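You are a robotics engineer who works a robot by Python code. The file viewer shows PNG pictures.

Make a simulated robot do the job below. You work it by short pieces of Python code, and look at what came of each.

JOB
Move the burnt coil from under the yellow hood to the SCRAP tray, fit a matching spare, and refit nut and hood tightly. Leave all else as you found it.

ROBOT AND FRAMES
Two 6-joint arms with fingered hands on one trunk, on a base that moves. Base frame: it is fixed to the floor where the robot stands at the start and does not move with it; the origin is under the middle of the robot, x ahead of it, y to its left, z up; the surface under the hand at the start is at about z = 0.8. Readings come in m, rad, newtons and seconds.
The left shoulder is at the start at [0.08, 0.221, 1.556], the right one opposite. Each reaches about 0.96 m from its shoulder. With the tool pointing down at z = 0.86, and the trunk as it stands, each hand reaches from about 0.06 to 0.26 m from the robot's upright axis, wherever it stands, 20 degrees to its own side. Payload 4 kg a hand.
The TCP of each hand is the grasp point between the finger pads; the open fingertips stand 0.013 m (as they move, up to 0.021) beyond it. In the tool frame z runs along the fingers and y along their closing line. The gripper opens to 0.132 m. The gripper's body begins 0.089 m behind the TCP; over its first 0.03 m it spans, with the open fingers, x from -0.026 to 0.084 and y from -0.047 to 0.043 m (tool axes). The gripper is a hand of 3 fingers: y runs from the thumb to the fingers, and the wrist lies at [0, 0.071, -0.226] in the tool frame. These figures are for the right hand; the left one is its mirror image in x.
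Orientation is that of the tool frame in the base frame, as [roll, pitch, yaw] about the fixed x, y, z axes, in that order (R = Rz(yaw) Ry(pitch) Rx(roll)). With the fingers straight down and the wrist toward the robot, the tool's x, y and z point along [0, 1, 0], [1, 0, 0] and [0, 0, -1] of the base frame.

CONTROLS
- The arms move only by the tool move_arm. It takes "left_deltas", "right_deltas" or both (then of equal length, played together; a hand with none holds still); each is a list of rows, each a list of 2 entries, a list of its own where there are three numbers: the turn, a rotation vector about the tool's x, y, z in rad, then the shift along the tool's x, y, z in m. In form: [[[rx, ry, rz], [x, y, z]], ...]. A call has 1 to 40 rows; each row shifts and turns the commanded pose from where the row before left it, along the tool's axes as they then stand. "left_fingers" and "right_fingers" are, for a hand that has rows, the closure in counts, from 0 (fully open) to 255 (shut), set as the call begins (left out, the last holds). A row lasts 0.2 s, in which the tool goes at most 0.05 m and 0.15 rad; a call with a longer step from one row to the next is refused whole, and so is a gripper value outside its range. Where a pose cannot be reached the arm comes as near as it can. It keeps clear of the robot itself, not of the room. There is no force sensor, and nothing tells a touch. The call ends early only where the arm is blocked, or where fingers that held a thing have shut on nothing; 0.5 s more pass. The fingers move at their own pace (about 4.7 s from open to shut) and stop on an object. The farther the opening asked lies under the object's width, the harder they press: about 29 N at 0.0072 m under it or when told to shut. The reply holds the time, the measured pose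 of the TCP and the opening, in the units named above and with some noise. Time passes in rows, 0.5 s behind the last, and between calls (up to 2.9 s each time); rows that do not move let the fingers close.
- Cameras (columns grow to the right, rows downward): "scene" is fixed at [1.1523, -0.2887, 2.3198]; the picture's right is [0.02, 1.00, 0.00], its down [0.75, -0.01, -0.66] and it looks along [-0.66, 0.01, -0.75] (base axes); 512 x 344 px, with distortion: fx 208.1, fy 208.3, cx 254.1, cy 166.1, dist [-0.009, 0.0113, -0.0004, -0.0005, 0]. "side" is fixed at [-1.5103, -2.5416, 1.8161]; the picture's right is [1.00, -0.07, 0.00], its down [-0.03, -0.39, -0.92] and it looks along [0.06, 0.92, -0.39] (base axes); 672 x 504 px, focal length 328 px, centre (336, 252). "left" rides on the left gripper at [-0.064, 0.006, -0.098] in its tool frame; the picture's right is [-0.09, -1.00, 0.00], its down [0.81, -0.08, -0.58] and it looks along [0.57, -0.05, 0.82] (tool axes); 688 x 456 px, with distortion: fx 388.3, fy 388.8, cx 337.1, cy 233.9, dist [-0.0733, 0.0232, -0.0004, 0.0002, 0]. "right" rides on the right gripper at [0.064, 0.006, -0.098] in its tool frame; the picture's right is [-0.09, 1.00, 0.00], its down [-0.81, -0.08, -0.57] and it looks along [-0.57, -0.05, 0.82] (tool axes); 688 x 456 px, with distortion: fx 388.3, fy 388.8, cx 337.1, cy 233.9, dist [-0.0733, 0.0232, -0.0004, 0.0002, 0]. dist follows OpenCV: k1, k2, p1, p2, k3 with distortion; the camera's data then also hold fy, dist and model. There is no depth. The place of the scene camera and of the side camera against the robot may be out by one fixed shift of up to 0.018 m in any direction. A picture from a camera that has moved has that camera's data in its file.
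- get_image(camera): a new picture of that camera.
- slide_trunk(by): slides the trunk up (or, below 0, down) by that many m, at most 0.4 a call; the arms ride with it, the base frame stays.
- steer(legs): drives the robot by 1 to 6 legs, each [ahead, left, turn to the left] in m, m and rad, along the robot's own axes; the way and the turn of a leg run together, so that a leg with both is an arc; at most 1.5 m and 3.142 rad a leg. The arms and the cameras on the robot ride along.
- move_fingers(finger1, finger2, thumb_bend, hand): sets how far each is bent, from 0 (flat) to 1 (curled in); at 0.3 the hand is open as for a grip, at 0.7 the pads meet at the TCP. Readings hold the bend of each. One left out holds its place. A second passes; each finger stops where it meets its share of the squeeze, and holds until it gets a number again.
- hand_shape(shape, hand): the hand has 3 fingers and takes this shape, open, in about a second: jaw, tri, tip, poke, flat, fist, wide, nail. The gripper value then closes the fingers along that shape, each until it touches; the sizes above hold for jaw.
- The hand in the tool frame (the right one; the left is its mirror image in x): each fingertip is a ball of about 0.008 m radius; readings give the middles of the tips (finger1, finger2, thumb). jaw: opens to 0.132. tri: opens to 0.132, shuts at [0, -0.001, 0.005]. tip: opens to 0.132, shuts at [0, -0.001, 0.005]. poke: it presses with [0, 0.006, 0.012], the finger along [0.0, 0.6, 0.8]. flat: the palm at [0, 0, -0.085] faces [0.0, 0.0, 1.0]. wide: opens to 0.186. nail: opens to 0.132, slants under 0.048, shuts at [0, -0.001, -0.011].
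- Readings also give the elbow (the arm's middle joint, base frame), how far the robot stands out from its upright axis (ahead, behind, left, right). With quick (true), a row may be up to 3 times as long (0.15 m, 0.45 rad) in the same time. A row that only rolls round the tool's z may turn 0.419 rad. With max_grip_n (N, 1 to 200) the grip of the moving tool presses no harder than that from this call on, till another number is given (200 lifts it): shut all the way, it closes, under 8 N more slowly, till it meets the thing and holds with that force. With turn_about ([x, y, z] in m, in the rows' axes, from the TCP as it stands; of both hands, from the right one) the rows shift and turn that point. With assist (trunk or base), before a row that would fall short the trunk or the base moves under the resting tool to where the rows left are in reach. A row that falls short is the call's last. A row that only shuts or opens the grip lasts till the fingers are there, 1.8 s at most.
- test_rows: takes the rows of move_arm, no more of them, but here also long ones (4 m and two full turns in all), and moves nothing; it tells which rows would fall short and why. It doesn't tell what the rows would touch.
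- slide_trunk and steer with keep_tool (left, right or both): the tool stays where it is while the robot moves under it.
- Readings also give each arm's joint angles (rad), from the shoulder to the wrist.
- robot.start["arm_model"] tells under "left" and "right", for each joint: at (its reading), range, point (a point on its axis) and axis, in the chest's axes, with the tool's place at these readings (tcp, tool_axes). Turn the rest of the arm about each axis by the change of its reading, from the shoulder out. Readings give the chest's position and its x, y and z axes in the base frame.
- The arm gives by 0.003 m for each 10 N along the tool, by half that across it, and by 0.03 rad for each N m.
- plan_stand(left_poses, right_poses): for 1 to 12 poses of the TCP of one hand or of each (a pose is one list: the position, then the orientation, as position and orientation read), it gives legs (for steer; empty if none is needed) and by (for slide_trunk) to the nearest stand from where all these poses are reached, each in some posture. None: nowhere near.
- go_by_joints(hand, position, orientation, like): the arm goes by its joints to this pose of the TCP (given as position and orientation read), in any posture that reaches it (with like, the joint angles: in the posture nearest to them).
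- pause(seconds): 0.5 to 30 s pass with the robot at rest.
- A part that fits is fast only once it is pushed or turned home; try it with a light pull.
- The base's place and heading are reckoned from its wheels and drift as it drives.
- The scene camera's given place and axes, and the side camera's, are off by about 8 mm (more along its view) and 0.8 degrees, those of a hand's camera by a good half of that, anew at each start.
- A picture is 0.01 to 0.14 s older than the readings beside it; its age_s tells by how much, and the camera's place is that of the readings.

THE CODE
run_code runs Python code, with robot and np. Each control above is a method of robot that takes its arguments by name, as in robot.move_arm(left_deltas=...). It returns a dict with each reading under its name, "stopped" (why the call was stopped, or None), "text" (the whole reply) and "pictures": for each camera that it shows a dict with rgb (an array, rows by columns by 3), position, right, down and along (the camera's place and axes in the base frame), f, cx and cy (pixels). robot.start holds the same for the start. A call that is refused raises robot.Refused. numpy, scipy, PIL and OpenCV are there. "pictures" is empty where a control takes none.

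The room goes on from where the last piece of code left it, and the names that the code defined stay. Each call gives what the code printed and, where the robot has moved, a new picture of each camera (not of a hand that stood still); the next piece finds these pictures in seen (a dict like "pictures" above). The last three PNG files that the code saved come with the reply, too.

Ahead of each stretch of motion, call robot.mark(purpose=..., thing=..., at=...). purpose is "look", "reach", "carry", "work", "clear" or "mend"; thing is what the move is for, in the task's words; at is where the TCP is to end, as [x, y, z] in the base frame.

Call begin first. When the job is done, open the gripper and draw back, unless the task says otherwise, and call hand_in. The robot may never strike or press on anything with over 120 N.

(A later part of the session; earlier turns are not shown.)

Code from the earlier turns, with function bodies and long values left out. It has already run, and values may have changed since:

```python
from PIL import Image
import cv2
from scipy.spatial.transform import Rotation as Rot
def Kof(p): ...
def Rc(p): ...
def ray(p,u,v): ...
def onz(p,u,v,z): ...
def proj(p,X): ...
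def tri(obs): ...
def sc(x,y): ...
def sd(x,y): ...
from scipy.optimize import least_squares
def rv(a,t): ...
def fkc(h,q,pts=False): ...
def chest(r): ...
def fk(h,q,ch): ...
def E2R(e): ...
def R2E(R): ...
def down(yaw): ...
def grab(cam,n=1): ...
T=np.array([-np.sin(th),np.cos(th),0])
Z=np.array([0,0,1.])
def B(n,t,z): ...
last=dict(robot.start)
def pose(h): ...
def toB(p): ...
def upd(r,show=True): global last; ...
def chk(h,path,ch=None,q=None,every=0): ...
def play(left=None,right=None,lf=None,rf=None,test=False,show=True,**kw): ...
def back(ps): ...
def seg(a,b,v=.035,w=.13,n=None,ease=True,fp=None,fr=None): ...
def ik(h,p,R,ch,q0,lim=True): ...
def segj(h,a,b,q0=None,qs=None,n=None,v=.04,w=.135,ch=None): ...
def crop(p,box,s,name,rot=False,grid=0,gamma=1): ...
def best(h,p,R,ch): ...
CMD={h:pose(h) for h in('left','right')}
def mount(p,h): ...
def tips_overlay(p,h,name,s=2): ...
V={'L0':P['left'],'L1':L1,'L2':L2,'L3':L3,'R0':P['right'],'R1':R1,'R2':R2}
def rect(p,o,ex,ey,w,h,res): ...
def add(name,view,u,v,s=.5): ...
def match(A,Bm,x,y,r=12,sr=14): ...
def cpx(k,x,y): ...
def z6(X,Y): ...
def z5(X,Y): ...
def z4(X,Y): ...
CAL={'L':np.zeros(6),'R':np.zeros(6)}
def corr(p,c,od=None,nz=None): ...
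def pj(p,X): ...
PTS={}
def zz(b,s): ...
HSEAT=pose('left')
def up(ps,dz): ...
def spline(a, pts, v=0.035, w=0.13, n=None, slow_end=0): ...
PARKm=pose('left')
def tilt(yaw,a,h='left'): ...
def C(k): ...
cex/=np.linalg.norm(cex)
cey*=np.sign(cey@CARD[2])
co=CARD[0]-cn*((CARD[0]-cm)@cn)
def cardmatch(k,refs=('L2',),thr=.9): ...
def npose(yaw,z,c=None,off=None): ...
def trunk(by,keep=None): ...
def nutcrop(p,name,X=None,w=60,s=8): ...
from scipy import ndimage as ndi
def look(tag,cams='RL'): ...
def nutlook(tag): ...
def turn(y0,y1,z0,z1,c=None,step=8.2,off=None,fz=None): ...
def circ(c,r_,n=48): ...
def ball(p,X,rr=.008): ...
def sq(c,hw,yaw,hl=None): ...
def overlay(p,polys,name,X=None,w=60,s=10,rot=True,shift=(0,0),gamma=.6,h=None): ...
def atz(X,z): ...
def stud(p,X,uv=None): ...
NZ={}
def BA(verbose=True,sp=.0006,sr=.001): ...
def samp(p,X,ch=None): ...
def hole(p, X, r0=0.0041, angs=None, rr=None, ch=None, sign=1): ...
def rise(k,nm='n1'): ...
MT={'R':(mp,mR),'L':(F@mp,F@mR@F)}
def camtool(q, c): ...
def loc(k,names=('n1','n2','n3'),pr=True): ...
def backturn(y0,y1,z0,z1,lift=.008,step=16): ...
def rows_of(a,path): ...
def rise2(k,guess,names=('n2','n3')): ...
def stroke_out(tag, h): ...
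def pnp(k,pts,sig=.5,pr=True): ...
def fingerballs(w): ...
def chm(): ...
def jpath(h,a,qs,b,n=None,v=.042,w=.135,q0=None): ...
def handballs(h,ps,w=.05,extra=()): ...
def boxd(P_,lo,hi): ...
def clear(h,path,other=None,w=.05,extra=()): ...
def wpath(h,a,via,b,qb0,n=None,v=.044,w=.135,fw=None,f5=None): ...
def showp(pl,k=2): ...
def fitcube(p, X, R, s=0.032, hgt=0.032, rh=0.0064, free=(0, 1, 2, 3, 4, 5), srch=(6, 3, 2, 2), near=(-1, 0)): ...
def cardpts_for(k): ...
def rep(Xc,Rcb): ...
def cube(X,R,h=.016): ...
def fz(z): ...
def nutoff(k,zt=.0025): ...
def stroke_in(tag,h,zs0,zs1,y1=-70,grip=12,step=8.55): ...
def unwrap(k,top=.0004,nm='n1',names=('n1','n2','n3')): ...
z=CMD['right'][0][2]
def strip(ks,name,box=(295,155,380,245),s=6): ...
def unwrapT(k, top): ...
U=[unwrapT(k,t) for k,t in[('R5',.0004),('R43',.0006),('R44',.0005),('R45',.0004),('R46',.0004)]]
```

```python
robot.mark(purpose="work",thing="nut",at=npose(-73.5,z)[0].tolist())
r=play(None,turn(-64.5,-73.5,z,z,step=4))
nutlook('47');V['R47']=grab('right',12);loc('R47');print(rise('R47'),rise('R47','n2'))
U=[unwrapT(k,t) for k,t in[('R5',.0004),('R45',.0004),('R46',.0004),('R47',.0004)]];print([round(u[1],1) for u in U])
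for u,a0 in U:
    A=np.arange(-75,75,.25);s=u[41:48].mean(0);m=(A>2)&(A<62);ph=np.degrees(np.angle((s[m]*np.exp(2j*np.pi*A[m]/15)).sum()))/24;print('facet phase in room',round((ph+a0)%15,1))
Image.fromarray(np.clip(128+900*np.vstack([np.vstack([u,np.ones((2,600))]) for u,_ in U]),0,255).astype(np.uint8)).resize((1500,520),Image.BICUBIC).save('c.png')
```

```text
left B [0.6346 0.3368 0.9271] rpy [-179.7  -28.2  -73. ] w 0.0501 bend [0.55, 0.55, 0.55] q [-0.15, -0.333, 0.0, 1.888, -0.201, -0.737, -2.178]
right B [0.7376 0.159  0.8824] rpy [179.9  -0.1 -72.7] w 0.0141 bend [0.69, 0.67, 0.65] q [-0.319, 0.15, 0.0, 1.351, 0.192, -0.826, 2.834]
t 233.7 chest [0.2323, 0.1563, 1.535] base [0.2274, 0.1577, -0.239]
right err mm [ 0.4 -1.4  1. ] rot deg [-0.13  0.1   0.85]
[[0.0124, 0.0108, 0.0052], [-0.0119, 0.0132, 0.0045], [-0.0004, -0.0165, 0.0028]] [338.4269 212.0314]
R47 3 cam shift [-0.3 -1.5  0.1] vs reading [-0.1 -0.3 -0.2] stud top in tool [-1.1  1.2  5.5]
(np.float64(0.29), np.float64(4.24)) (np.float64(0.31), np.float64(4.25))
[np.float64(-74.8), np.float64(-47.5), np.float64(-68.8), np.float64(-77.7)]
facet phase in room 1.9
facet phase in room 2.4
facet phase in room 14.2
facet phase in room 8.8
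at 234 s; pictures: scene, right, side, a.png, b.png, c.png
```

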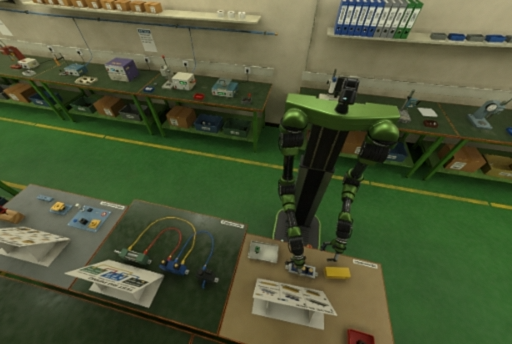

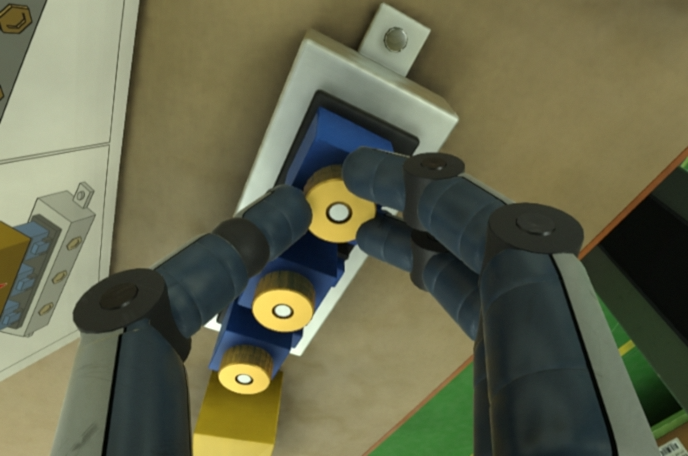

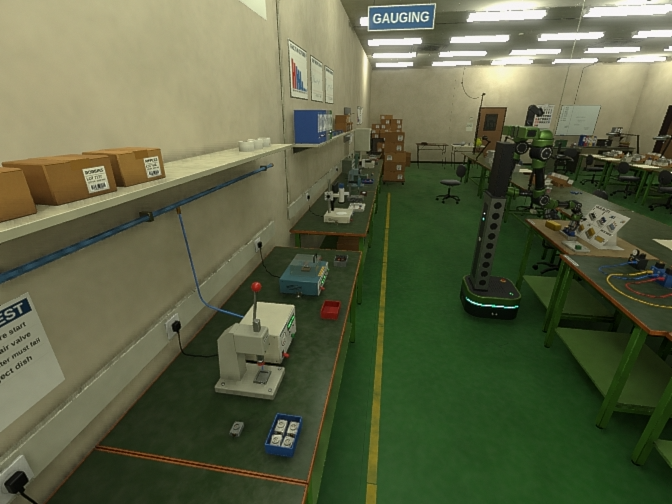

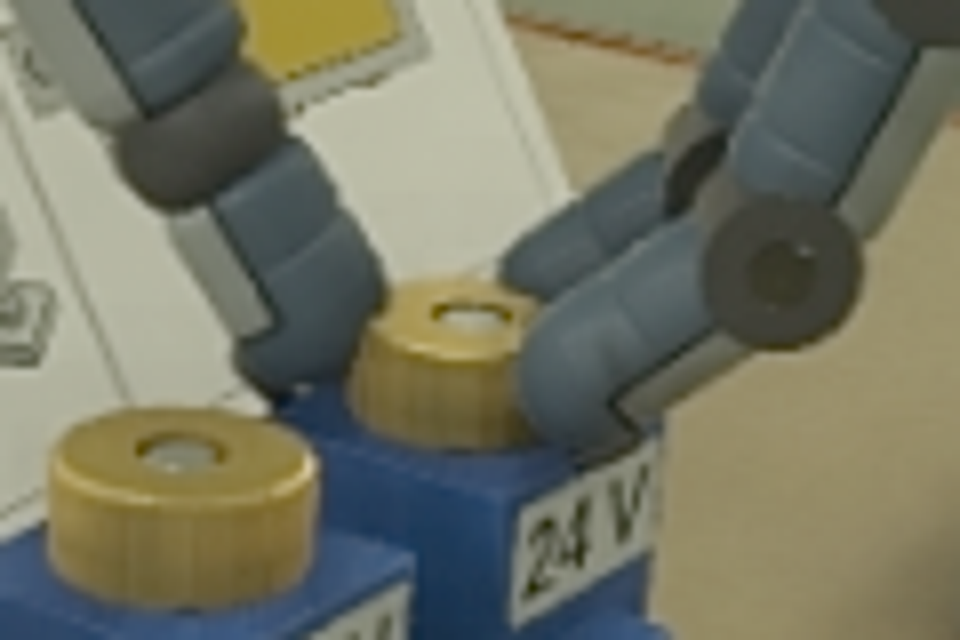

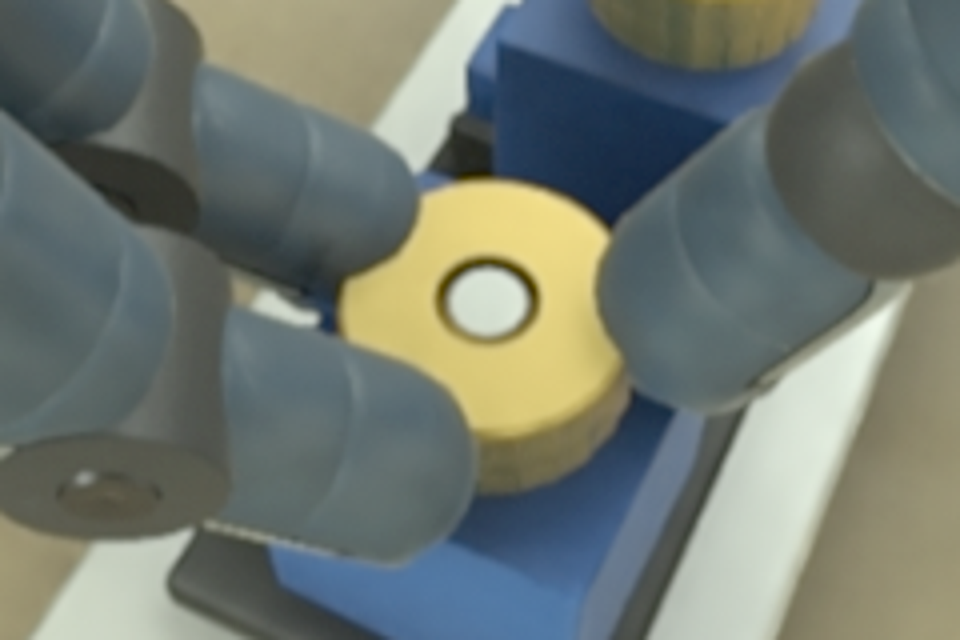

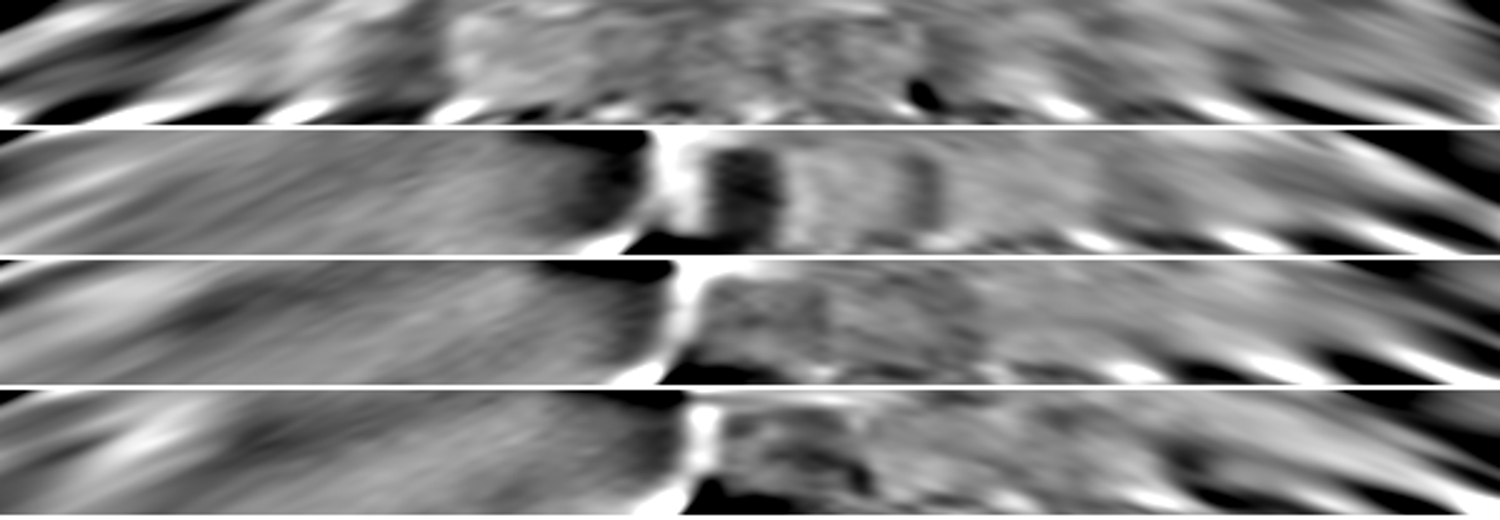

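```python
for n_,t_,y,tl in[(.70,-.04,-108,25),(.71,-.04,-104,25),(.72,-.03,-100,25),(.69,-.06,-112,28),(.68,-.06,-115,30)]:
    ps=(B(n_,t_,.895),tilt(y,tl,'right'));pr=spline(up(CMD['right'],.03),[ps]);print(n_,t_,y,tl);chk('right',pr,ch=chm())
    cam=dict(V['R47']);cam['position']=ps[0]+ps[1]@MT['R'][0];cam['right'],cam['down'],cam['along']=(ps[1]@MT['R'][1]).T
    print(toB(cam['position']),pj(cam,np.array([B(.705,.135,.828),B(.758,.135,.828),B(.705,.283,.828),B(.705,.135,.9)])).round())
print(toB(PARKm[0]),np.degrees(R2E(PARKm[1])),toB(HSEAT[0]),np.degrees(R2E(HSEAT[1])))
print(toB(pose('left')[0]-CMD['left'][0]),np.degrees(toB(Rot.from_matrix(pose('left')[1]@CMD['left'][1].T).as_rotvec())))
```

```text
0.7 -0.04 -108 25
right n 7 worst 0.0 qmin [-0.28 -0.01  1.49  0.2  -0.95  2.83] qmax [ 0.32  0.11  1.56  0.62 -0.91  2.88] end [ 0.32 -0.01  1.52  0.62 -0.95  2.83]
[ 0.6871 -0.1391  0.9569] [[362. 265.]
 [295. 272.]
 [375. 321.]
 [369. 360.]]
0.71 -0.04 -104 25
right n 7 worst 0.0 qmin [-0.27  0.02  1.47  0.21 -0.99  2.76] qmax [ 0.32  0.11  1.53  0.66 -0.92  2.87] end [ 0.32  0.04  1.47  0.66 -0.99  2.76]
[ 0.7041 -0.1398  0.9569] [[359. 265.]
 [292. 270.]
 [364. 322.]
 [366. 360.]]
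0.72 -0.03 -100 25
right n 7 worst 0.0 qmin [-0.28  0.06  1.42  0.21 -1.01  2.71] qmax [ 0.3   0.11  1.51  0.68 -0.92  2.87] end [ 0.3   0.08  1.42  0.68 -1.01  2.71]
[ 0.7211 -0.1299  0.9569] [[357. 260.]
 [287. 263.]
 [353. 320.]
 [363. 357.]]
0.69 -0.06 -112 28
right n 8 worst 0.0 qmin [-0.28 -0.03  1.49  0.2  -0.96  2.82] qmax [ 0.4   0.11  1.58  0.68 -0.9   2.88] end [ 0.4  -0.03  1.53  0.68 -0.96  2.82]
[ 0.6698 -0.161   0.9516] [[368. 262.]
 [306. 270.]
 [387. 309.]
 [375. 351.]]
0.68 -0.06 -115 30
right n 8 worst 0.0 qmin [-0.28 -0.07  1.49  0.2  -0.94  2.84] qmax [ 0.43  0.1   1.6   0.7  -0.89  2.9 ] end [ 0.43 -0.06  1.56  0.7  -0.94  2.84]
[ 0.6542 -0.1617  0.948 ] [[367. 254.]
 [307. 263.]
 [393. 298.]
 [375. 342.]]
[0.6985 0.4322 0.8341] [179.565   -0.1146 -92.0743] [0.7318 0.2108 0.8664] [ 179.7942    0.     -103.5908]
[-0.0004  0.0018  0.0021] [-0.066  -0.3694  0.1562]
at 234 s; pictures: none, as the robot has not moved
```

```python
a=CMD['right'];Rrest=(B(.69,-.05,.892),tilt(-111,27,'right'))
pr=[a,a,up(a,.002),up(a,.012)]+spline(up(a,.012),[(a[0]+B(-.004,-.03,.035),down(-77)),Rrest])
CMD['left']=(CMD['left'][0]+B(-.0007,.0018,.001),rv(T,np.radians(-.33))@CMD['left'][1])
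HP=(PARKm[0],down(-92.07))
pl=seg(CMD['left'],up(HP,.055),n=len(pr))
chk('left',pl,ch=chm());chk('right',pr,ch=chm());clear('left',pl,pr,.07);clear('right',pr[4:],pl[4:],.08)
for h,p_ in(('left',pl),('right',pr)): print(np.linalg.norm(np.array(rows_of(CMD[h],p_)),axis=2).max(0))
t=play(pl,pr,test=True)
if 'every row' in t['text']:
    robot.mark(purpose="clear",thing="nut",at=Rrest[0].tolist())
    r=play(None,pr[:4],rf=170);look('48');V['R48']=grab('right',12)
    print(rise('R48'),rise('R48','n2'),rise('R48','n3'),'first',rise('R4'),rise('R5'),rise('R5','n2'),rise('R5','n3'))
    u,a0=unwrapT('R48',.0004);A=np.arange(-75,75,.25);s=u[41:48].mean(0);m=(A>-58)&(A<62);print('phase',(np.degrees(np.angle((s[m]*np.exp(2j*np.pi*A[m]/15)).sum()))/24+a0)%15)
    crop(V['L48'],(255,120,440,300),6,'a.png',rot=True,gamma=.6)
```

```text
left n 12 worst 0.0 qmin [-0.14 -0.32  1.61 -0.2  -0.89 -2.83] qmax [-0.03 -0.05  1.89 -0.15 -0.76 -2.22] end [-0.03 -0.05  1.61 -0.2  -0.89 -2.83]
right n 12 worst 0.0 qmin [-0.32 -0.04  1.36  0.17 -0.94  2.83] qmax [ 0.37  0.14  1.61  0.65 -0.83  2.9 ] end [ 0.37 -0.03  1.53  0.65 -0.94  2.83]
left clear card,block,hood,green,hand,bench [0.131 0.071 0.014 0.399 0.147 0.073] [11  0 11  0  0 11]
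right clear card,block,hood,green,hand,bench [0.087 0.014 0.177 0.049 0.172 0.071] [0 0 0 7 0 7]
[0.0537 0.011 ]
[0.1278 0.0347]
every row is in reach
left fingertips at the last pose, as now bent (base frame): [[0.75, 0.263, 0.883], [0.749, 0.239, 0.883], [0.816, 0.249, 0.884]]
right fingertips at the last pose, as now bent (base frame): [[0.644, -0.219, 0.883], [0.65, -0.199, 0.894], [0.673, -0.22, 0.891]]
left B [0.6343 0.3373 0.9271] rpy [-179.6  -28.2  -73. ] w 0.0501 bend [0.55, 0.55, 0.55] q [-0.15, -0.333, 0.0, 1.887, -0.201, -0.737, -2.178]
right B [0.7378 0.159  0.8945] rpy [179.9  -0.1 -73.7] w 0.0442 bend [0.57, 0.57, 0.56] q [-0.321, 0.143, 0.0, 1.396, 0.176, -0.859, 2.864]
t 235.9 chest [0.2319, 0.1572, 1.535] base [0.2274, 0.1577, -0.239]
right err mm [ 0.7 -1.4  1.1] rot deg [-0.1   0.05 -0.18]
(np.float64(0.33), np.float64(4.24)) (np.float64(0.32), np.float64(4.22)) (np.float64(0.27), np.float64(4.32)) first (np.float64(0.35), np.float64(4.23)) (np.float64(0.42), np.float64(4.27)) (np.float64(0.36), np.float64(4.25)) (np.float64(0.32), np.float64(4.28))
phase 8.493627760320024
at 236 s; pictures: scene, right, side, a.png
```

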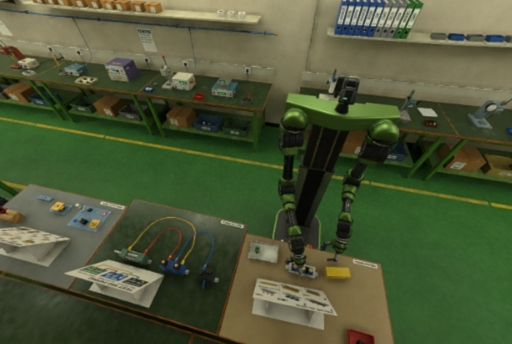

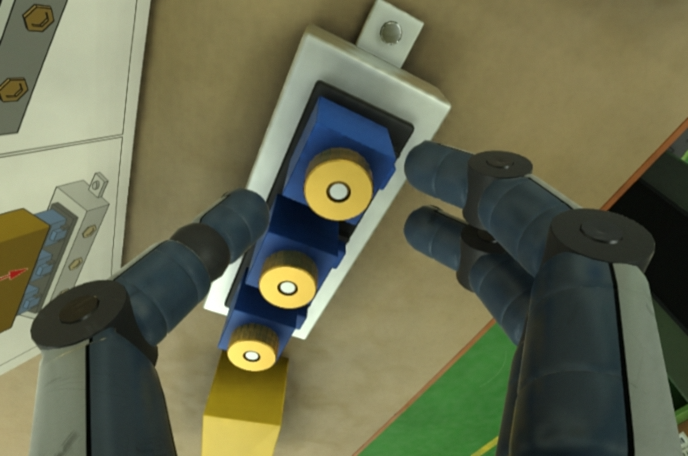

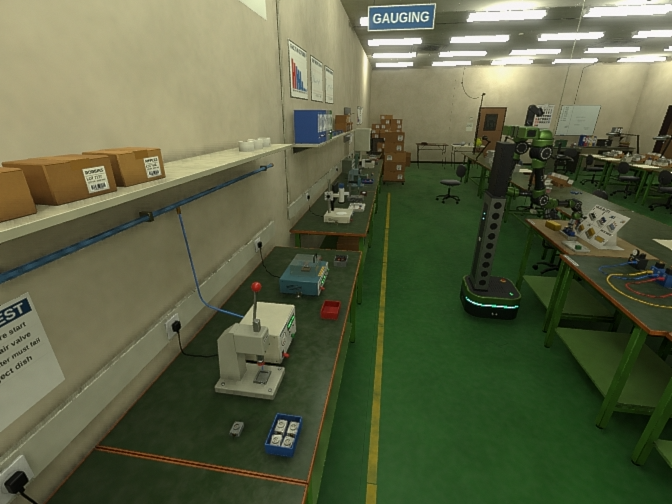

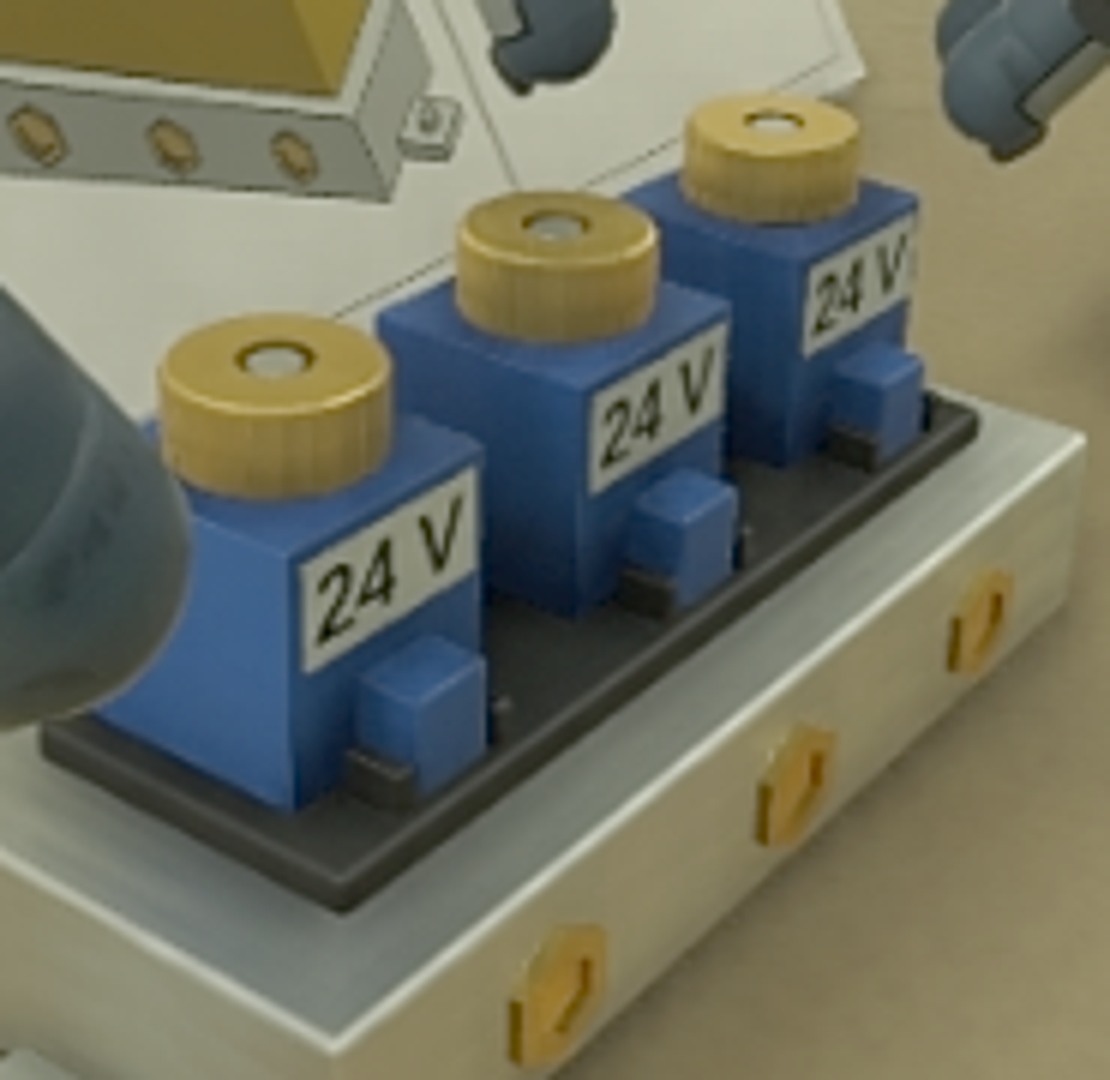

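```python
pr2=pr[4:];pl=seg(CMD['left'],up(HP,.055),n=len(pr2))
robot.mark(purpose="reach",thing="yellow hood",at=HP[0].tolist())
r=play(pl,pr2,lf=110,rf=0);look('49')
# hood top: edge fit by colour
def hoodfit(p,X,R,L=.1475,W=.0527,free=(0,1,2,5),srch=(10,4,2,2),dims=False):
    a=p['rgb'].astype(float);y=ndi.gaussian_filter((a[...,0]+a[...,1]-2*a[...,2])/(a.sum(2)+30),.6);M=[];Nn=[]
    for u in np.linspace(-.85,.9,40): M+=[[u,1,0],[u,-1,0]];Nn+=[[0,1,0],[0,-1,0]]
    for u in np.linspace(-.8,.8,24): M.append([1,u,0]);Nn.append([1,0,0])
    M=np.array(M,float);Nn=np.array(Nn,float);Tn=np.cross(Nn,[0,0,1]);x=np.zeros(7)
    def Wd(x,dd=0): return X+R@x[:3]+(M*[L/2,(W+x[6])/2,0]+dd)@(R@Rot.from_rotvec(x[3:6]).as_matrix()).T
    for sr in srch:
        uv=pj(p,Wd(x));d=pj(p,Wd(x,Tn*1e-4))-uv;nn=np.c_[-d[:,1],d[:,0]];nn/=np.linalg.norm(nn,axis=1)[:,None];nn*=np.sign((nn*(pj(p,Wd(x,Nn*1e-4))-uv)).sum(1))[:,None]
        ok=(uv[:,1]>8)&(uv[:,1]<445)&(uv[:,0]>15)&(uv[:,0]<670);o=np.arange(-sr,sr+.01,.1);G=uv[:,None]+nn[:,None]*o[None,:,None]
        g=-np.gradient(ndi.map_coordinates(y,[G[...,1],G[...,0]],order=3,mode='nearest'),axis=1);E=uv+nn*o[g.argmax(1)][:,None]
        def f(v):
            x_=x.copy();x_[list(free)]=v;return((pj(p,Wd(x_))-E)*nn).sum(1)[ok]/.3
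        s=least_squares(f,x[list(free)],loss='cauchy',x_scale=.001);x[list(free)]=s.x
    print('  res',np.median(np.abs(s.fun*.3)).round(2),'dW',x[6].round(4));return X+R@x[:3],R@Rot.from_rotvec(x[3:6]).as_matrix()
def inhand(k,free=(0,1,2,3,4,5)):
    p=C(k);t_,R_=camtool(p,'L');X_,Q_=hoodfit(p,t_+R_@[0.001,0,-.02],R_,free=free)
    o=(R_.T@(X_-t_),R_.T@Q_);print(k,'hood in tool',(o[0]*1000).round(2),np.degrees(Rot.from_matrix(o[1]).as_rotvec()).round(2),'world',toB(X_),np.degrees(R2E(Q_)).round(2));return o
for k in('L4','L5','L6','L7'): inhand(k)
HS=np.mean([PTS[k] for k in('tfr','tfl','tbl','tbr')],0)
X_,Q_=hoodfit(corr(V['L3'],CAL['L'],nz=NZ['L3']),HS,down(76.25-180));print('seated',toB(X_),np.degrees(R2E(Q_)),toB(HS))
p=C('L49');tp,tR=camtool(p,'L');Xh,Qh=hoodfit(p,HP[0]+.021*Z,HP[1]);print('parked',toB(Xh),np.degrees(R2E(Qh)),'tool',toB(tp),(toB(tp-CMD['left'][0])*1000).round(1))
```

```text
left B [0.6982 0.4306 0.8876] rpy [179.9  -0.1 -91.9] w 0.0744 bend [0.48, 0.48, 0.48] q [-0.035, -0.042, 0.0, 1.592, -0.201, -0.88, -2.82]
right B [ 0.6903 -0.0486  0.8923] rpy [-179.9   27.  -111. ] w 0.1315 bend [0.3, 0.3, 0.3] q [0.363, -0.031, 0.0, 1.522, 0.656, -0.93, 2.829]
t 238.0 chest [0.2322, 0.1563, 1.535] base [0.2274, 0.1577, -0.239]
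left err mm [-0.3 -1.6 -1.5] rot deg [-0.09  0.13  0.17]
right err mm [0.3 1.4 0.3] rot deg [ 0.03 -0.09 -0.08]
  res 0.22 dW 0.0
L4 hood in tool [ -2.49  -0.31 -22.05] [-0.43 -0.14  0.17] world [0.7321 0.2121 0.8878] [ 179.5     0.08 -103.69]
  res 0.27 dW 0.0
L5 hood in tool [ -3.25  -0.39 -23.37] [-0.62  0.11  0.28] world [0.7324 0.2134 0.8882] [ 179.21   -0.09 -103.76]
  res 0.24 dW 0.0
L6 hood in tool [ -3.87  -0.02 -23.4 ] [-0.2   0.31  0.37] world [0.7309 0.213  0.9653] [ 179.7    -0.26 -103.93]
  res 0.36 dW 0.0
L7 hood in tool [ -0.82  -0.06 -23.27] [-1.19 -0.7   0.51] world [0.6985 0.4325 0.8566] [178.44   0.48 -92.6 ]
  res 0.19 dW 0.0
seated [0.7318 0.2123 0.8911] [-180.        0.     -103.8138] [0.7319 0.2089 0.8857]
  res 0.19 dW 0.0
parked [0.6985 0.4369 0.8598] [-180.        0.      -92.2339] tool [0.6978 0.433  0.8862] [-0.7  0.8 -2.9]
at 238 s; pictures: scene, right, left, side
```

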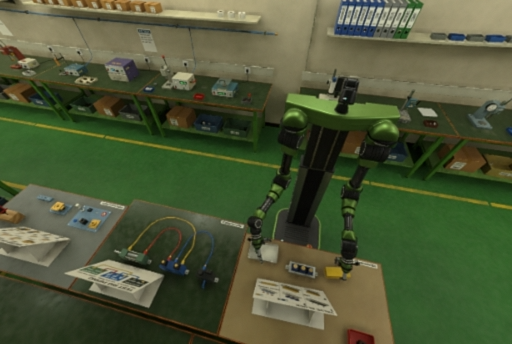

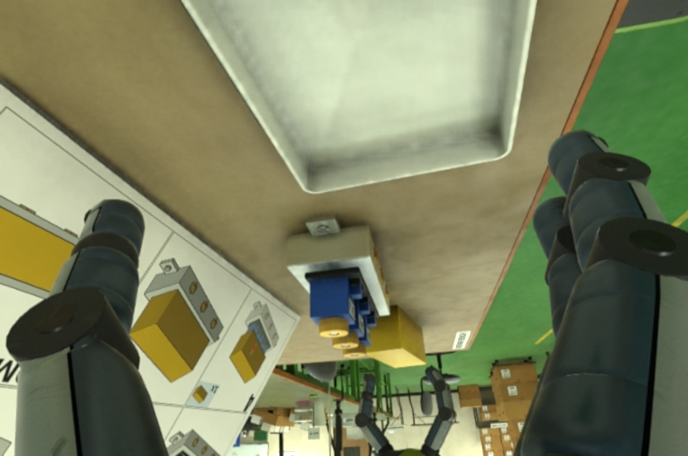

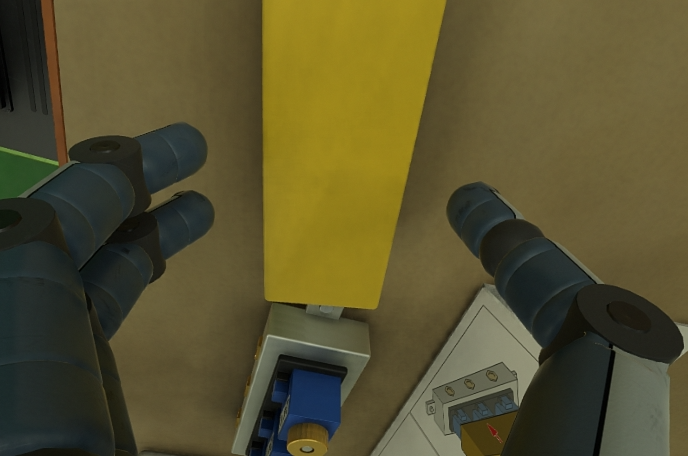

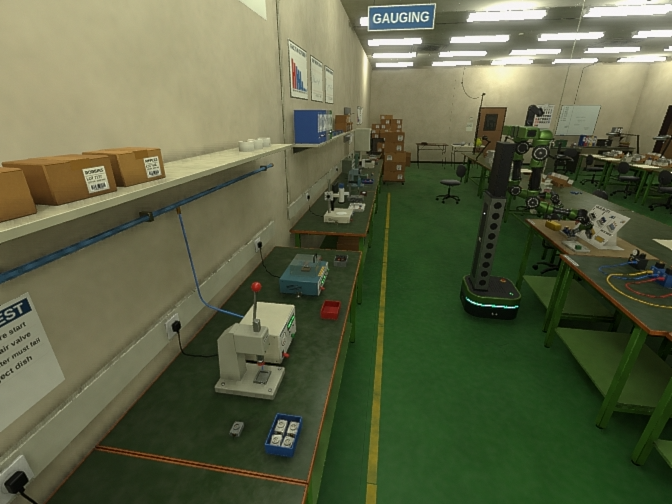

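```python
for k in('L3','L4'):
    X_,Q_=hoodfit(corr(V[k],CAL['L'],nz=NZ[k]),HS-.0005*Z,down(76.25-180),free=(0,1,5,6));print(k,toB(X_),np.degrees(R2E(Q_)))
hoodfit.__defaults__=(.1495,.0548,(0,1,2,5),(10,4,2,2),False)
for k in('L3','L4'):
    X_,Q_=hoodfit(corr(V[k],CAL['L'],nz=NZ[k]),HS,down(76.25-180));print(k,toB(X_),np.degrees(R2E(Q_)))
Xh,Qh=hoodfit(p,HP[0]+.021*Z,HP[1]);print('parked',toB(Xh),np.degrees(R2E(Qh)))
for k in('L4','L5','L6','L7'): inhand(k,(0,1,2,5))
```

```text
res 0.18 dW 0.0023
L3 [0.7318 0.2065 0.8852] [-180.        0.     -103.8532]
  res 0.38 dW 0.0019
L4 [0.7321 0.207  0.8852] [-180.        0.     -103.7347]
  res 0.18 dW 0.0
L3 [0.7318 0.2082 0.8858] [ 180.        0.     -103.8068]
  res 0.39 dW 0.0
L4 [0.7321 0.2076 0.8849] [-180.        0.     -103.7544]
  res 0.2 dW 0.0
parked [0.6995 0.4328 0.8548] [-180.        0.      -92.2297]
  res 0.41 dW 0.0
L4 hood in tool [  1.49  -0.32 -19.03] [-0.    0.    0.21] world [0.7322 0.2081 0.8848] [ 179.93   -0.06 -103.73]
  res 0.3 dW 0.0
L5 hood in tool [  1.48  -0.41 -20.29] [ 0.   -0.    0.24] world [0.7325 0.2087 0.8852] [ 179.83    0.02 -103.72]
  res 0.21 dW 0.0
L6 hood in tool [  0.96  -0.07 -20.42] [ 0.   -0.    0.25] world [0.7309 0.2082 0.9624] [ 179.9     0.05 -103.82]
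  res 0.28 dW 0.0
L7 hood in tool [  1.71  -0.11 -20.61] [0.  0.  0.3] world [0.6991 0.43   0.8539] [179.64  -0.21 -92.38]
at 238 s; pictures: none, as the robot has not moved
```

```python
CMD['left']=((tp+pose('left')[0])/2,tR)
HP=(Xh-.020*Z,Qh)
robot.mark(purpose="reach",thing="yellow hood",at=HP[0].tolist())
r=play(seg(CMD['left'],HP,n=4),lf=120);r=play([HP]*2,lf=255);look('50','L');o=inhand('L50',(0,1,2,5))
HSEAT_TOP=B(.7320,.2088,.8854);HR=down(-103.78)
def hpose(dz,o,d=np.zeros(3)): R=HR@o[1].T;return (HSEAT_TOP+dz*Z+d-R@o[0],R)
if .046<last['left_grip_width']<.054:
    HA=hpose(.06,o)
    pl=[up(HP,.004),up(HP,.016)]+spline(up(HP,.016),[(HP[0]+B(.002,-.008,.075),Qh),(B(.712,.36,.937),down(-96)),(HA[0]+B(-.002,.02,.008),down(-103)),HA])
    hp=np.array([[x,y,.038] for x in np.linspace(-.075,.075,12) for y in(-.027,0,.027)]);print('hood clearance',[round(boxd(p_+hp@R_.T,[.697,.124,.79],[.766,.293,.877]).min(),3) for p_,R_ in pl]);chk('left',pl,ch=chm())
    robot.mark(purpose="carry",thing="yellow hood",at=hpose(0,o)[0].tolist())
    r=play(pl);look('51');o=inhand('L51',(0,1,2,5))
    crop(V['R51'],(260,220,440,440),5,'a.png',grid=10,gamma=.8)
```

```text
left B [0.7002 0.4318 0.8361] rpy [-180.    -0.1  -92.5] w 0.0691 bend [0.49, 0.49, 0.49] q [-0.033, -0.009, 0.0, 1.4, -0.23, -0.716, -2.786]
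right B [ 0.6906 -0.0485  0.8923] rpy [-179.9   26.8 -111. ] w 0.1315 bend [0.3, 0.3, 0.3] q [0.361, -0.03, 0.0, 1.522, 0.654, -0.93, 2.831]
t 239.3 chest [0.2322, 0.1563, 1.535] base [0.2274, 0.1577, -0.239]
left err mm [ 0.7 -1.   1.3] rot deg [-0.11 -0.06 -0.25]
left B [0.7001 0.432  0.836 ] rpy [-180.    -0.1  -92.5] w 0.0493 bend [0.55, 0.55, 0.55] q [-0.031, -0.009, 0.0, 1.4, -0.23, -0.716, -2.786]
right B [ 0.6906 -0.0485  0.8924] rpy [-179.9   26.8 -111. ] w 0.1315 bend [0.3, 0.3, 0.3] q [0.361, -0.03, 0.0, 1.522, 0.654, -0.93, 2.831]
t 240.9 chest [0.2322, 0.1563, 1.535] base [0.2274, 0.1577, -0.239]
left err mm [ 0.5 -0.8  1.2] rot deg [-0.11 -0.06 -0.25]
  res 0.5 dW 0.0
L50 hood in tool [  2.16   1.56 -20.43] [0.   0.   0.08] world [0.6993 0.4292 0.8561] [-179.85   -0.07  -92.48]
hood clearance [np.float64(0.061), np.float64(0.061), np.float64(0.061), np.float64(0.056), np.float64(0.044), np.float64(0.022), np.float64(0.022), np.float64(0.022), np.float64(0.021), np.float64(0.02), np.float64(0.017), np.float64(0.01)]
left n 12 worst 0.0 qmin [-0.51 -0.04  1.43 -0.38 -1.05 -2.83] qmax [-0.03  0.19  1.71 -0.2  -0.74 -2.53] end [-0.51  0.19  1.43 -0.38 -1.02 -2.53]
left B [0.7341 0.2101 0.9256] rpy [-179.9    0.1 -103.6] w 0.0489 bend [0.55, 0.55, 0.55] q [-0.506, 0.194, 0.0, 1.421, -0.38, -1.012, -2.529]
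right B [ 0.6907 -0.049   0.8921] rpy [ 180.    26.9 -111.1] w 0.1315 bend [0.3, 0.3, 0.3] q [0.361, -0.031, 0.0, 1.522, 0.654, -0.93, 2.831]
t 244.5 chest [0.2321, 0.1555, 1.5351] base [0.2274, 0.1577, -0.239]
left err mm [ 0.5 -0.8  0.6] rot deg [ 0.06 -0.09  0.11]
  res 0.21 dW 0.0
L51 hood in tool [  1.98   1.3  -20.11] [-0.    0.   -0.06] world [0.732  0.2065 0.9444] [-179.87    0.03 -103.7 ]
at 244 s; pictures: scene, left, side, a.png
```

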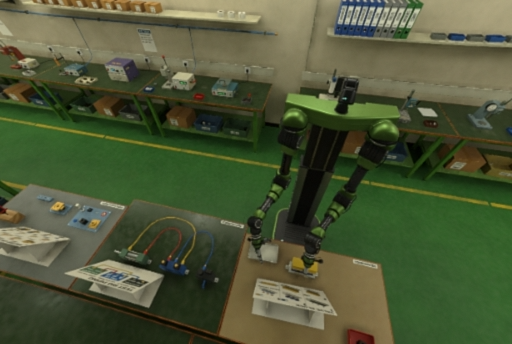

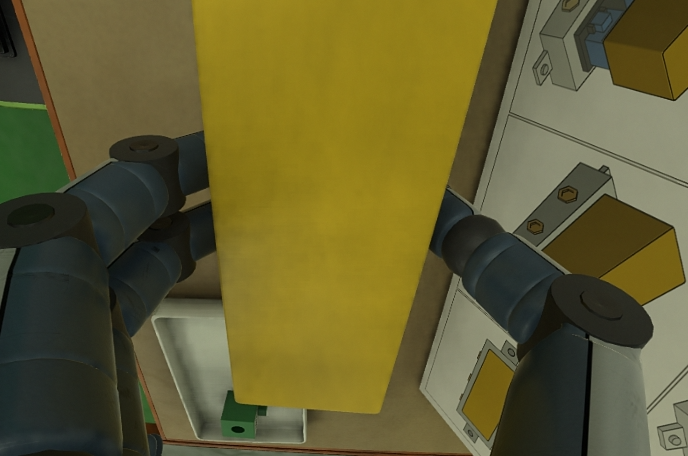

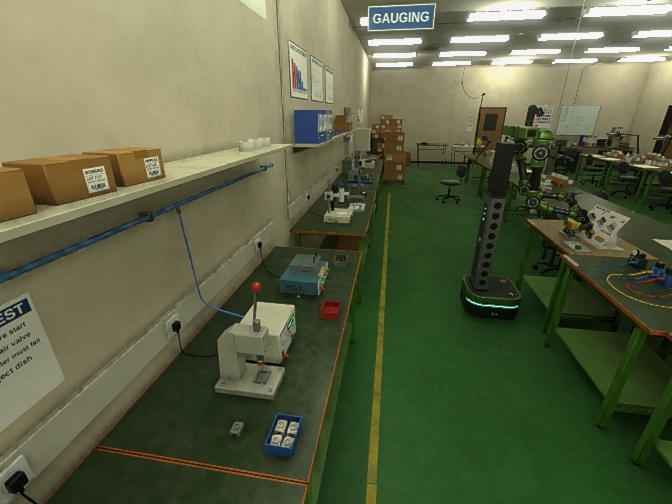

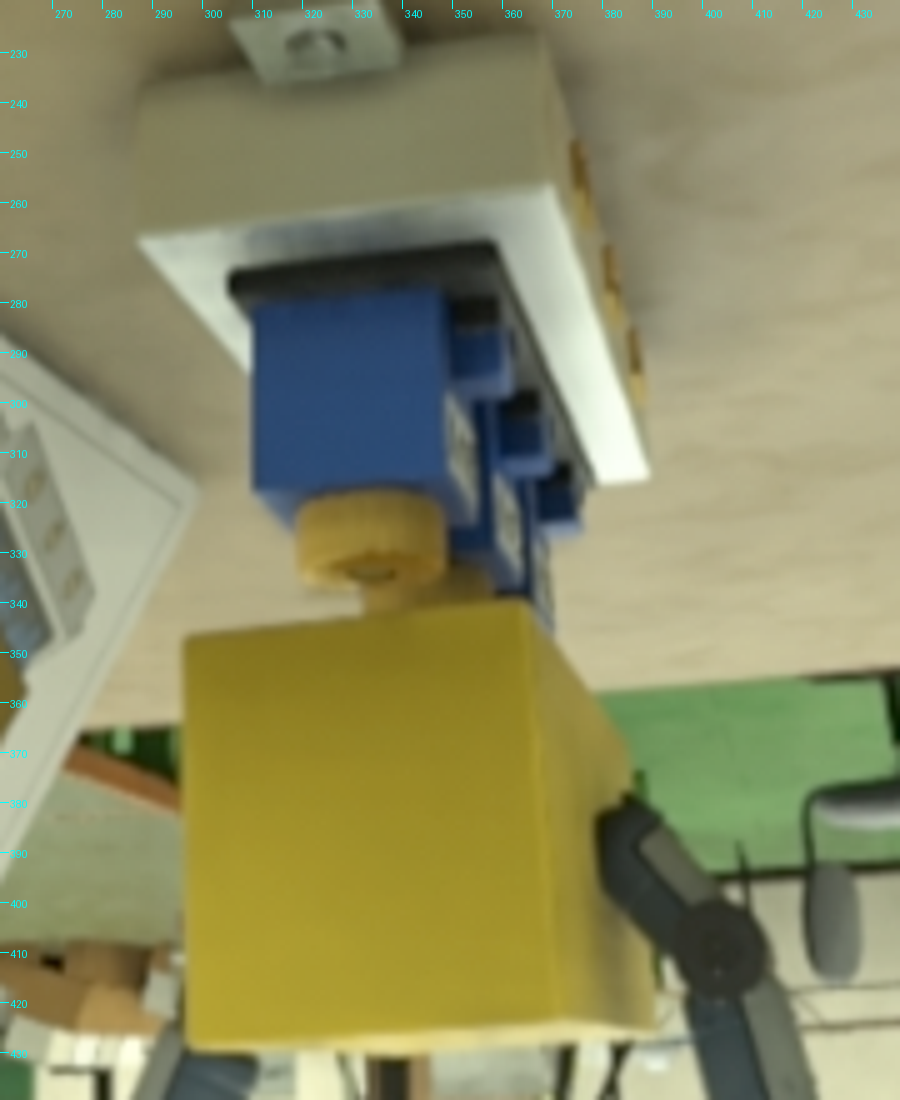

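```python
def densecard(k,ref='L3'):
    pr_=corr(V[ref],CAL[ref[0]],nz=NZ[ref]);pk=C(k);A_=rect(pr_,co,cex,cey,600,440,.00075)[0];B_=rect(pk,co,cex,cey,600,440,.00075)[0];o=[]
    for x,y in[(126,402),(163,406),(140,366),(139,330),(198,417),(234,351),(208,329),(225,324),(362,386),(400,338),(417,318),(417,360),(535,319),(535,361),(551,340),(386,418),(357,306),(120,370),(153,350),(210,350),(480,368),(440,368)]:
        m=match(A_,B_,x,y,r=10,sr=8)
        if m and m[2]>.95 and A_[y-10:y+11,x-10:x+11].sum(2).min()>10 and A_[y-10:y+11,x-10:x+11].mean()>45: o.append((co+x*.00075*cex+y*.00075*cey,pj(pk,co+m[0]*.00075*cex+m[1]*.00075*cey)[0]))
    return o
def hoodworld(k,extra=[]):
    pts=densecard(k)+extra;q,(t_,R_)=pnp(k,pts,sig=.4,pr=False);X_,Q_=hoodfit(q,t_+R_@[0.001,0,-.02],R_)
    print(k,len(pts),'top',toB(X_),'bottom',toB(X_+.058*Q_[:,2]),np.degrees(R2E(Q_)).round(2),'tool',toB(t_));return X_,Q_,t_,R_
for k in('L3','L4','L5','L6'): hoodworld(k)
X51,Q51,t51,R51=hoodworld('L51',[('gh',(237.5,429))])
za=zz((260,220),5)
qR,_=pnp('R51',[('kfr',za(550,187)),('kfl',za(650,478)),('tabRf',za(378,5)),('tabRb',za(229,21)),('n1',za(374,570))])
def hbox(X,Q,L=.1495,W=.0548,H=.058):
    c=lambda z:np.array([X+Q@np.array([a*L/2,b*W/2,z]) for a,b in[(1,1),(1,-1),(-1,-1),(-1,1),(1,1)]]);return [c(0),c(H)]
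overlay(qR,hbox(X51,Q51)+hbox(HSEAT_TOP,HR)[1:],'a.png',w=70,h=105,s=5,gamma=.8)
q44,_=loc('R44',pr=False);overlay(q44,hbox(HSEAT_TOP,HR)[1:]+hbox(HSEAT_TOP,HR,.141,.046)[1:],'b.png',X=B(.76,.2,.84),w=230,h=110,s=3,rot=False,gamma=.7)
```

```text
res 1.13 dW 0.0
L3 19 top [0.7344 0.1996 0.9428] bottom [0.7342 0.1996 0.8848] [ 179.84    0.01 -104.14] tool [0.7343 0.2067 0.9242]
  res 0.41 dW 0.0
L4 6 top [0.732  0.208  0.8849] bottom [0.7319 0.2078 0.8269] [ 179.85   -0.19 -103.72] tool [0.7316 0.2094 0.8659]
  res 0.3 dW 0.0
L5 6 top [0.7315 0.2081 0.8852] bottom [0.7313 0.2081 0.8272] [ 179.76   -0.1  -103.74] tool [0.731  0.2096 0.8649]
  res 0.21 dW 0.0
L6 14 top [0.7318 0.2083 0.9633] bottom [0.7316 0.2083 0.9053] [ 179.85    0.01 -103.89] tool [0.7317 0.2092 0.9429]
  res 0.21 dW 0.0
L51 13 top [0.733  0.2066 0.9454] bottom [0.7331 0.2067 0.8874] [-179.85    0.05 -103.65] tool [0.7343 0.2086 0.9253]
R51 shift [-1.  -1.7 -0.1] [ 0.3  0.4 -0.1] res [ 0.4  0.3 -0.2  0.2 -0.3 -1.2  0.2 -0.6 -0.1  1. ] tool [ 0.6906 -0.051   0.8928] tool-cmd [ 0.6 -1.   0.8]
at 244 s; pictures: a.png, b.png
```

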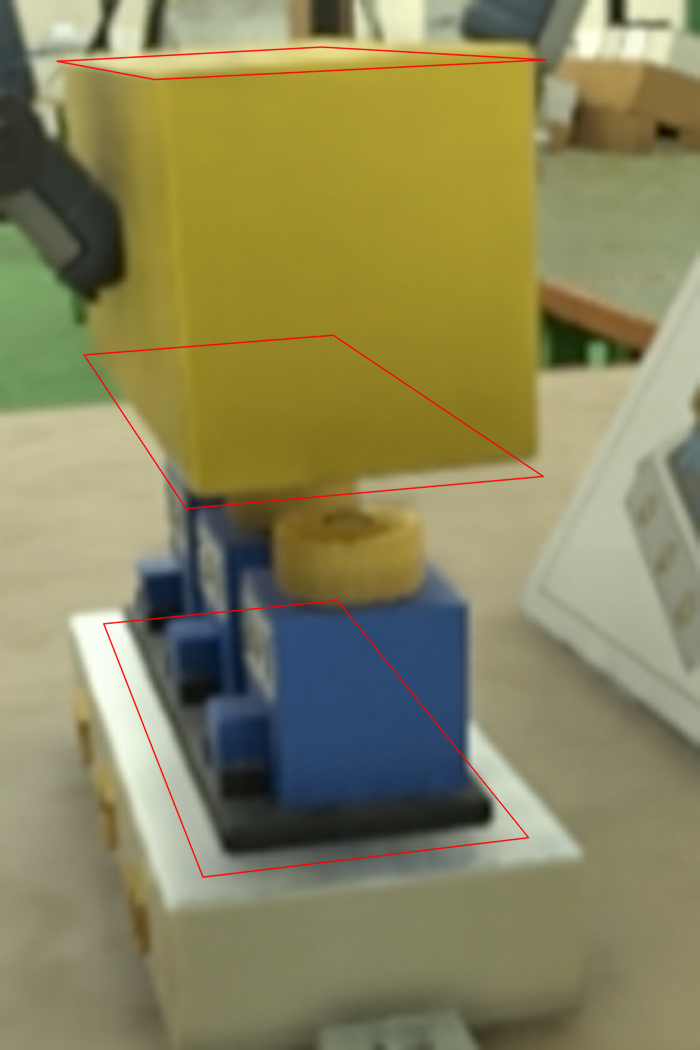

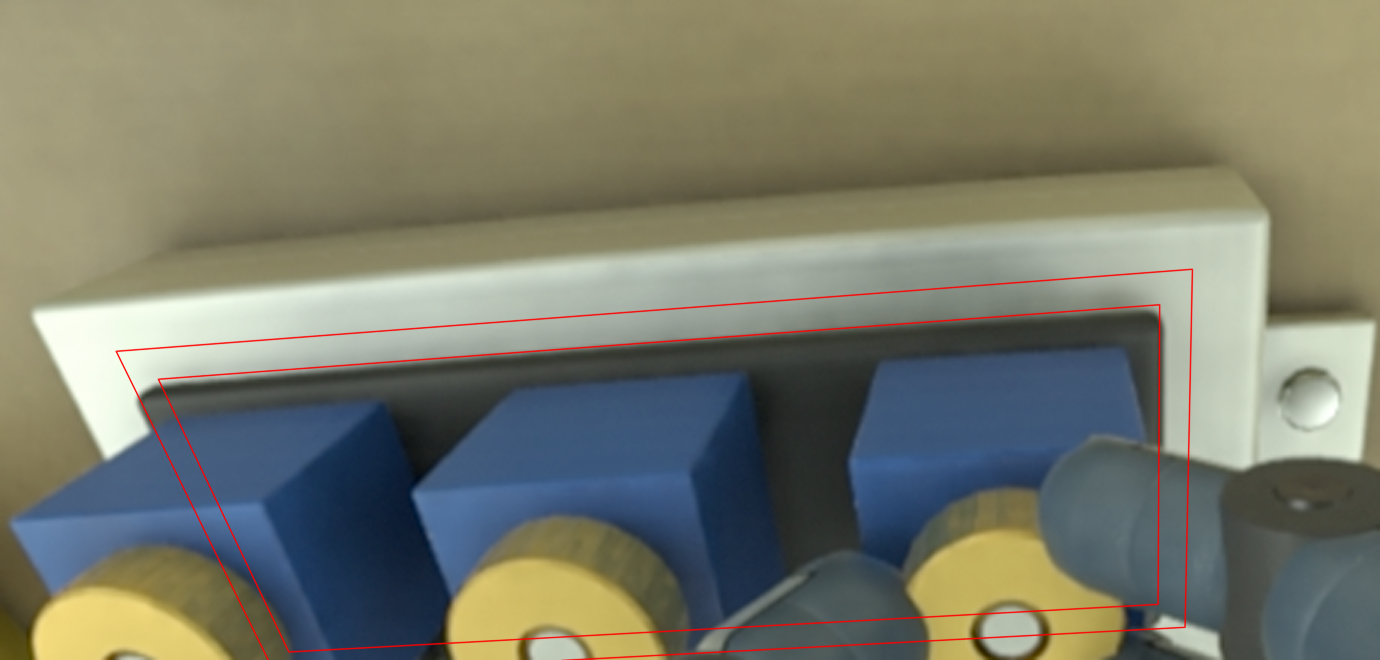

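```python
SEATXY=B(.7317,.2083,0)
d=SEATXY-atz(X51,0);H1=(CMD['left'][0]+d,rv(Z,np.radians(-.1))@CMD['left'][1]);z0=H1[0][2]
robot.mark(purpose="carry",thing="yellow hood",at=up(H1,-.06)[0].tolist())
r=play([up(H1,-z) for z in(.004,.012,.022,.032,.041,.047,.050)]);look('52');inhand('L52',(0,1,2,5))
X52,Q52,t52,R52=hoodworld('L52')
overlay(qR|{'rgb':V['R52']['rgb']},hbox(HSEAT_TOP,HR,.147,.0523)[1:],'a.png',X=B(.73,.16,.85),w=70,h=70,s=7,gamma=.8)
```

```text
left B [0.7311 0.2112 0.8769] rpy [-179.9    0.1 -103.6] w 0.0489 bend [0.55, 0.55, 0.55] q [-0.504, 0.206, 0.0, 1.258, -0.421, -0.874, -2.459]
right B [ 0.6905 -0.0489  0.8922] rpy [-179.9   26.9 -111. ] w 0.1315 bend [0.3, 0.3, 0.3] q [0.361, -0.031, 0.0, 1.522, 0.654, -0.93, 2.831]
t 246.4 chest [0.232, 0.1557, 1.5351] base [0.2274, 0.1577, -0.239]
left err mm [-1.2 -1.4  1.9] rot deg [ 0.06 -0.09  0.21]
  res 0.47 dW 0.0
L52 hood in tool [  1.93   1.67 -20.06] [-0.   -0.    0.26] world [0.7301 0.2097 0.8963] [-179.93    0.01 -103.96]
  res 0.47 dW 0.0
L52 6 top [0.7302 0.2091 0.8954] bottom [0.7303 0.2091 0.8374] [-179.9     0.06 -104.04] tool [0.7319 0.211  0.8753]
at 246 s; pictures: scene, left, side, a.png
```

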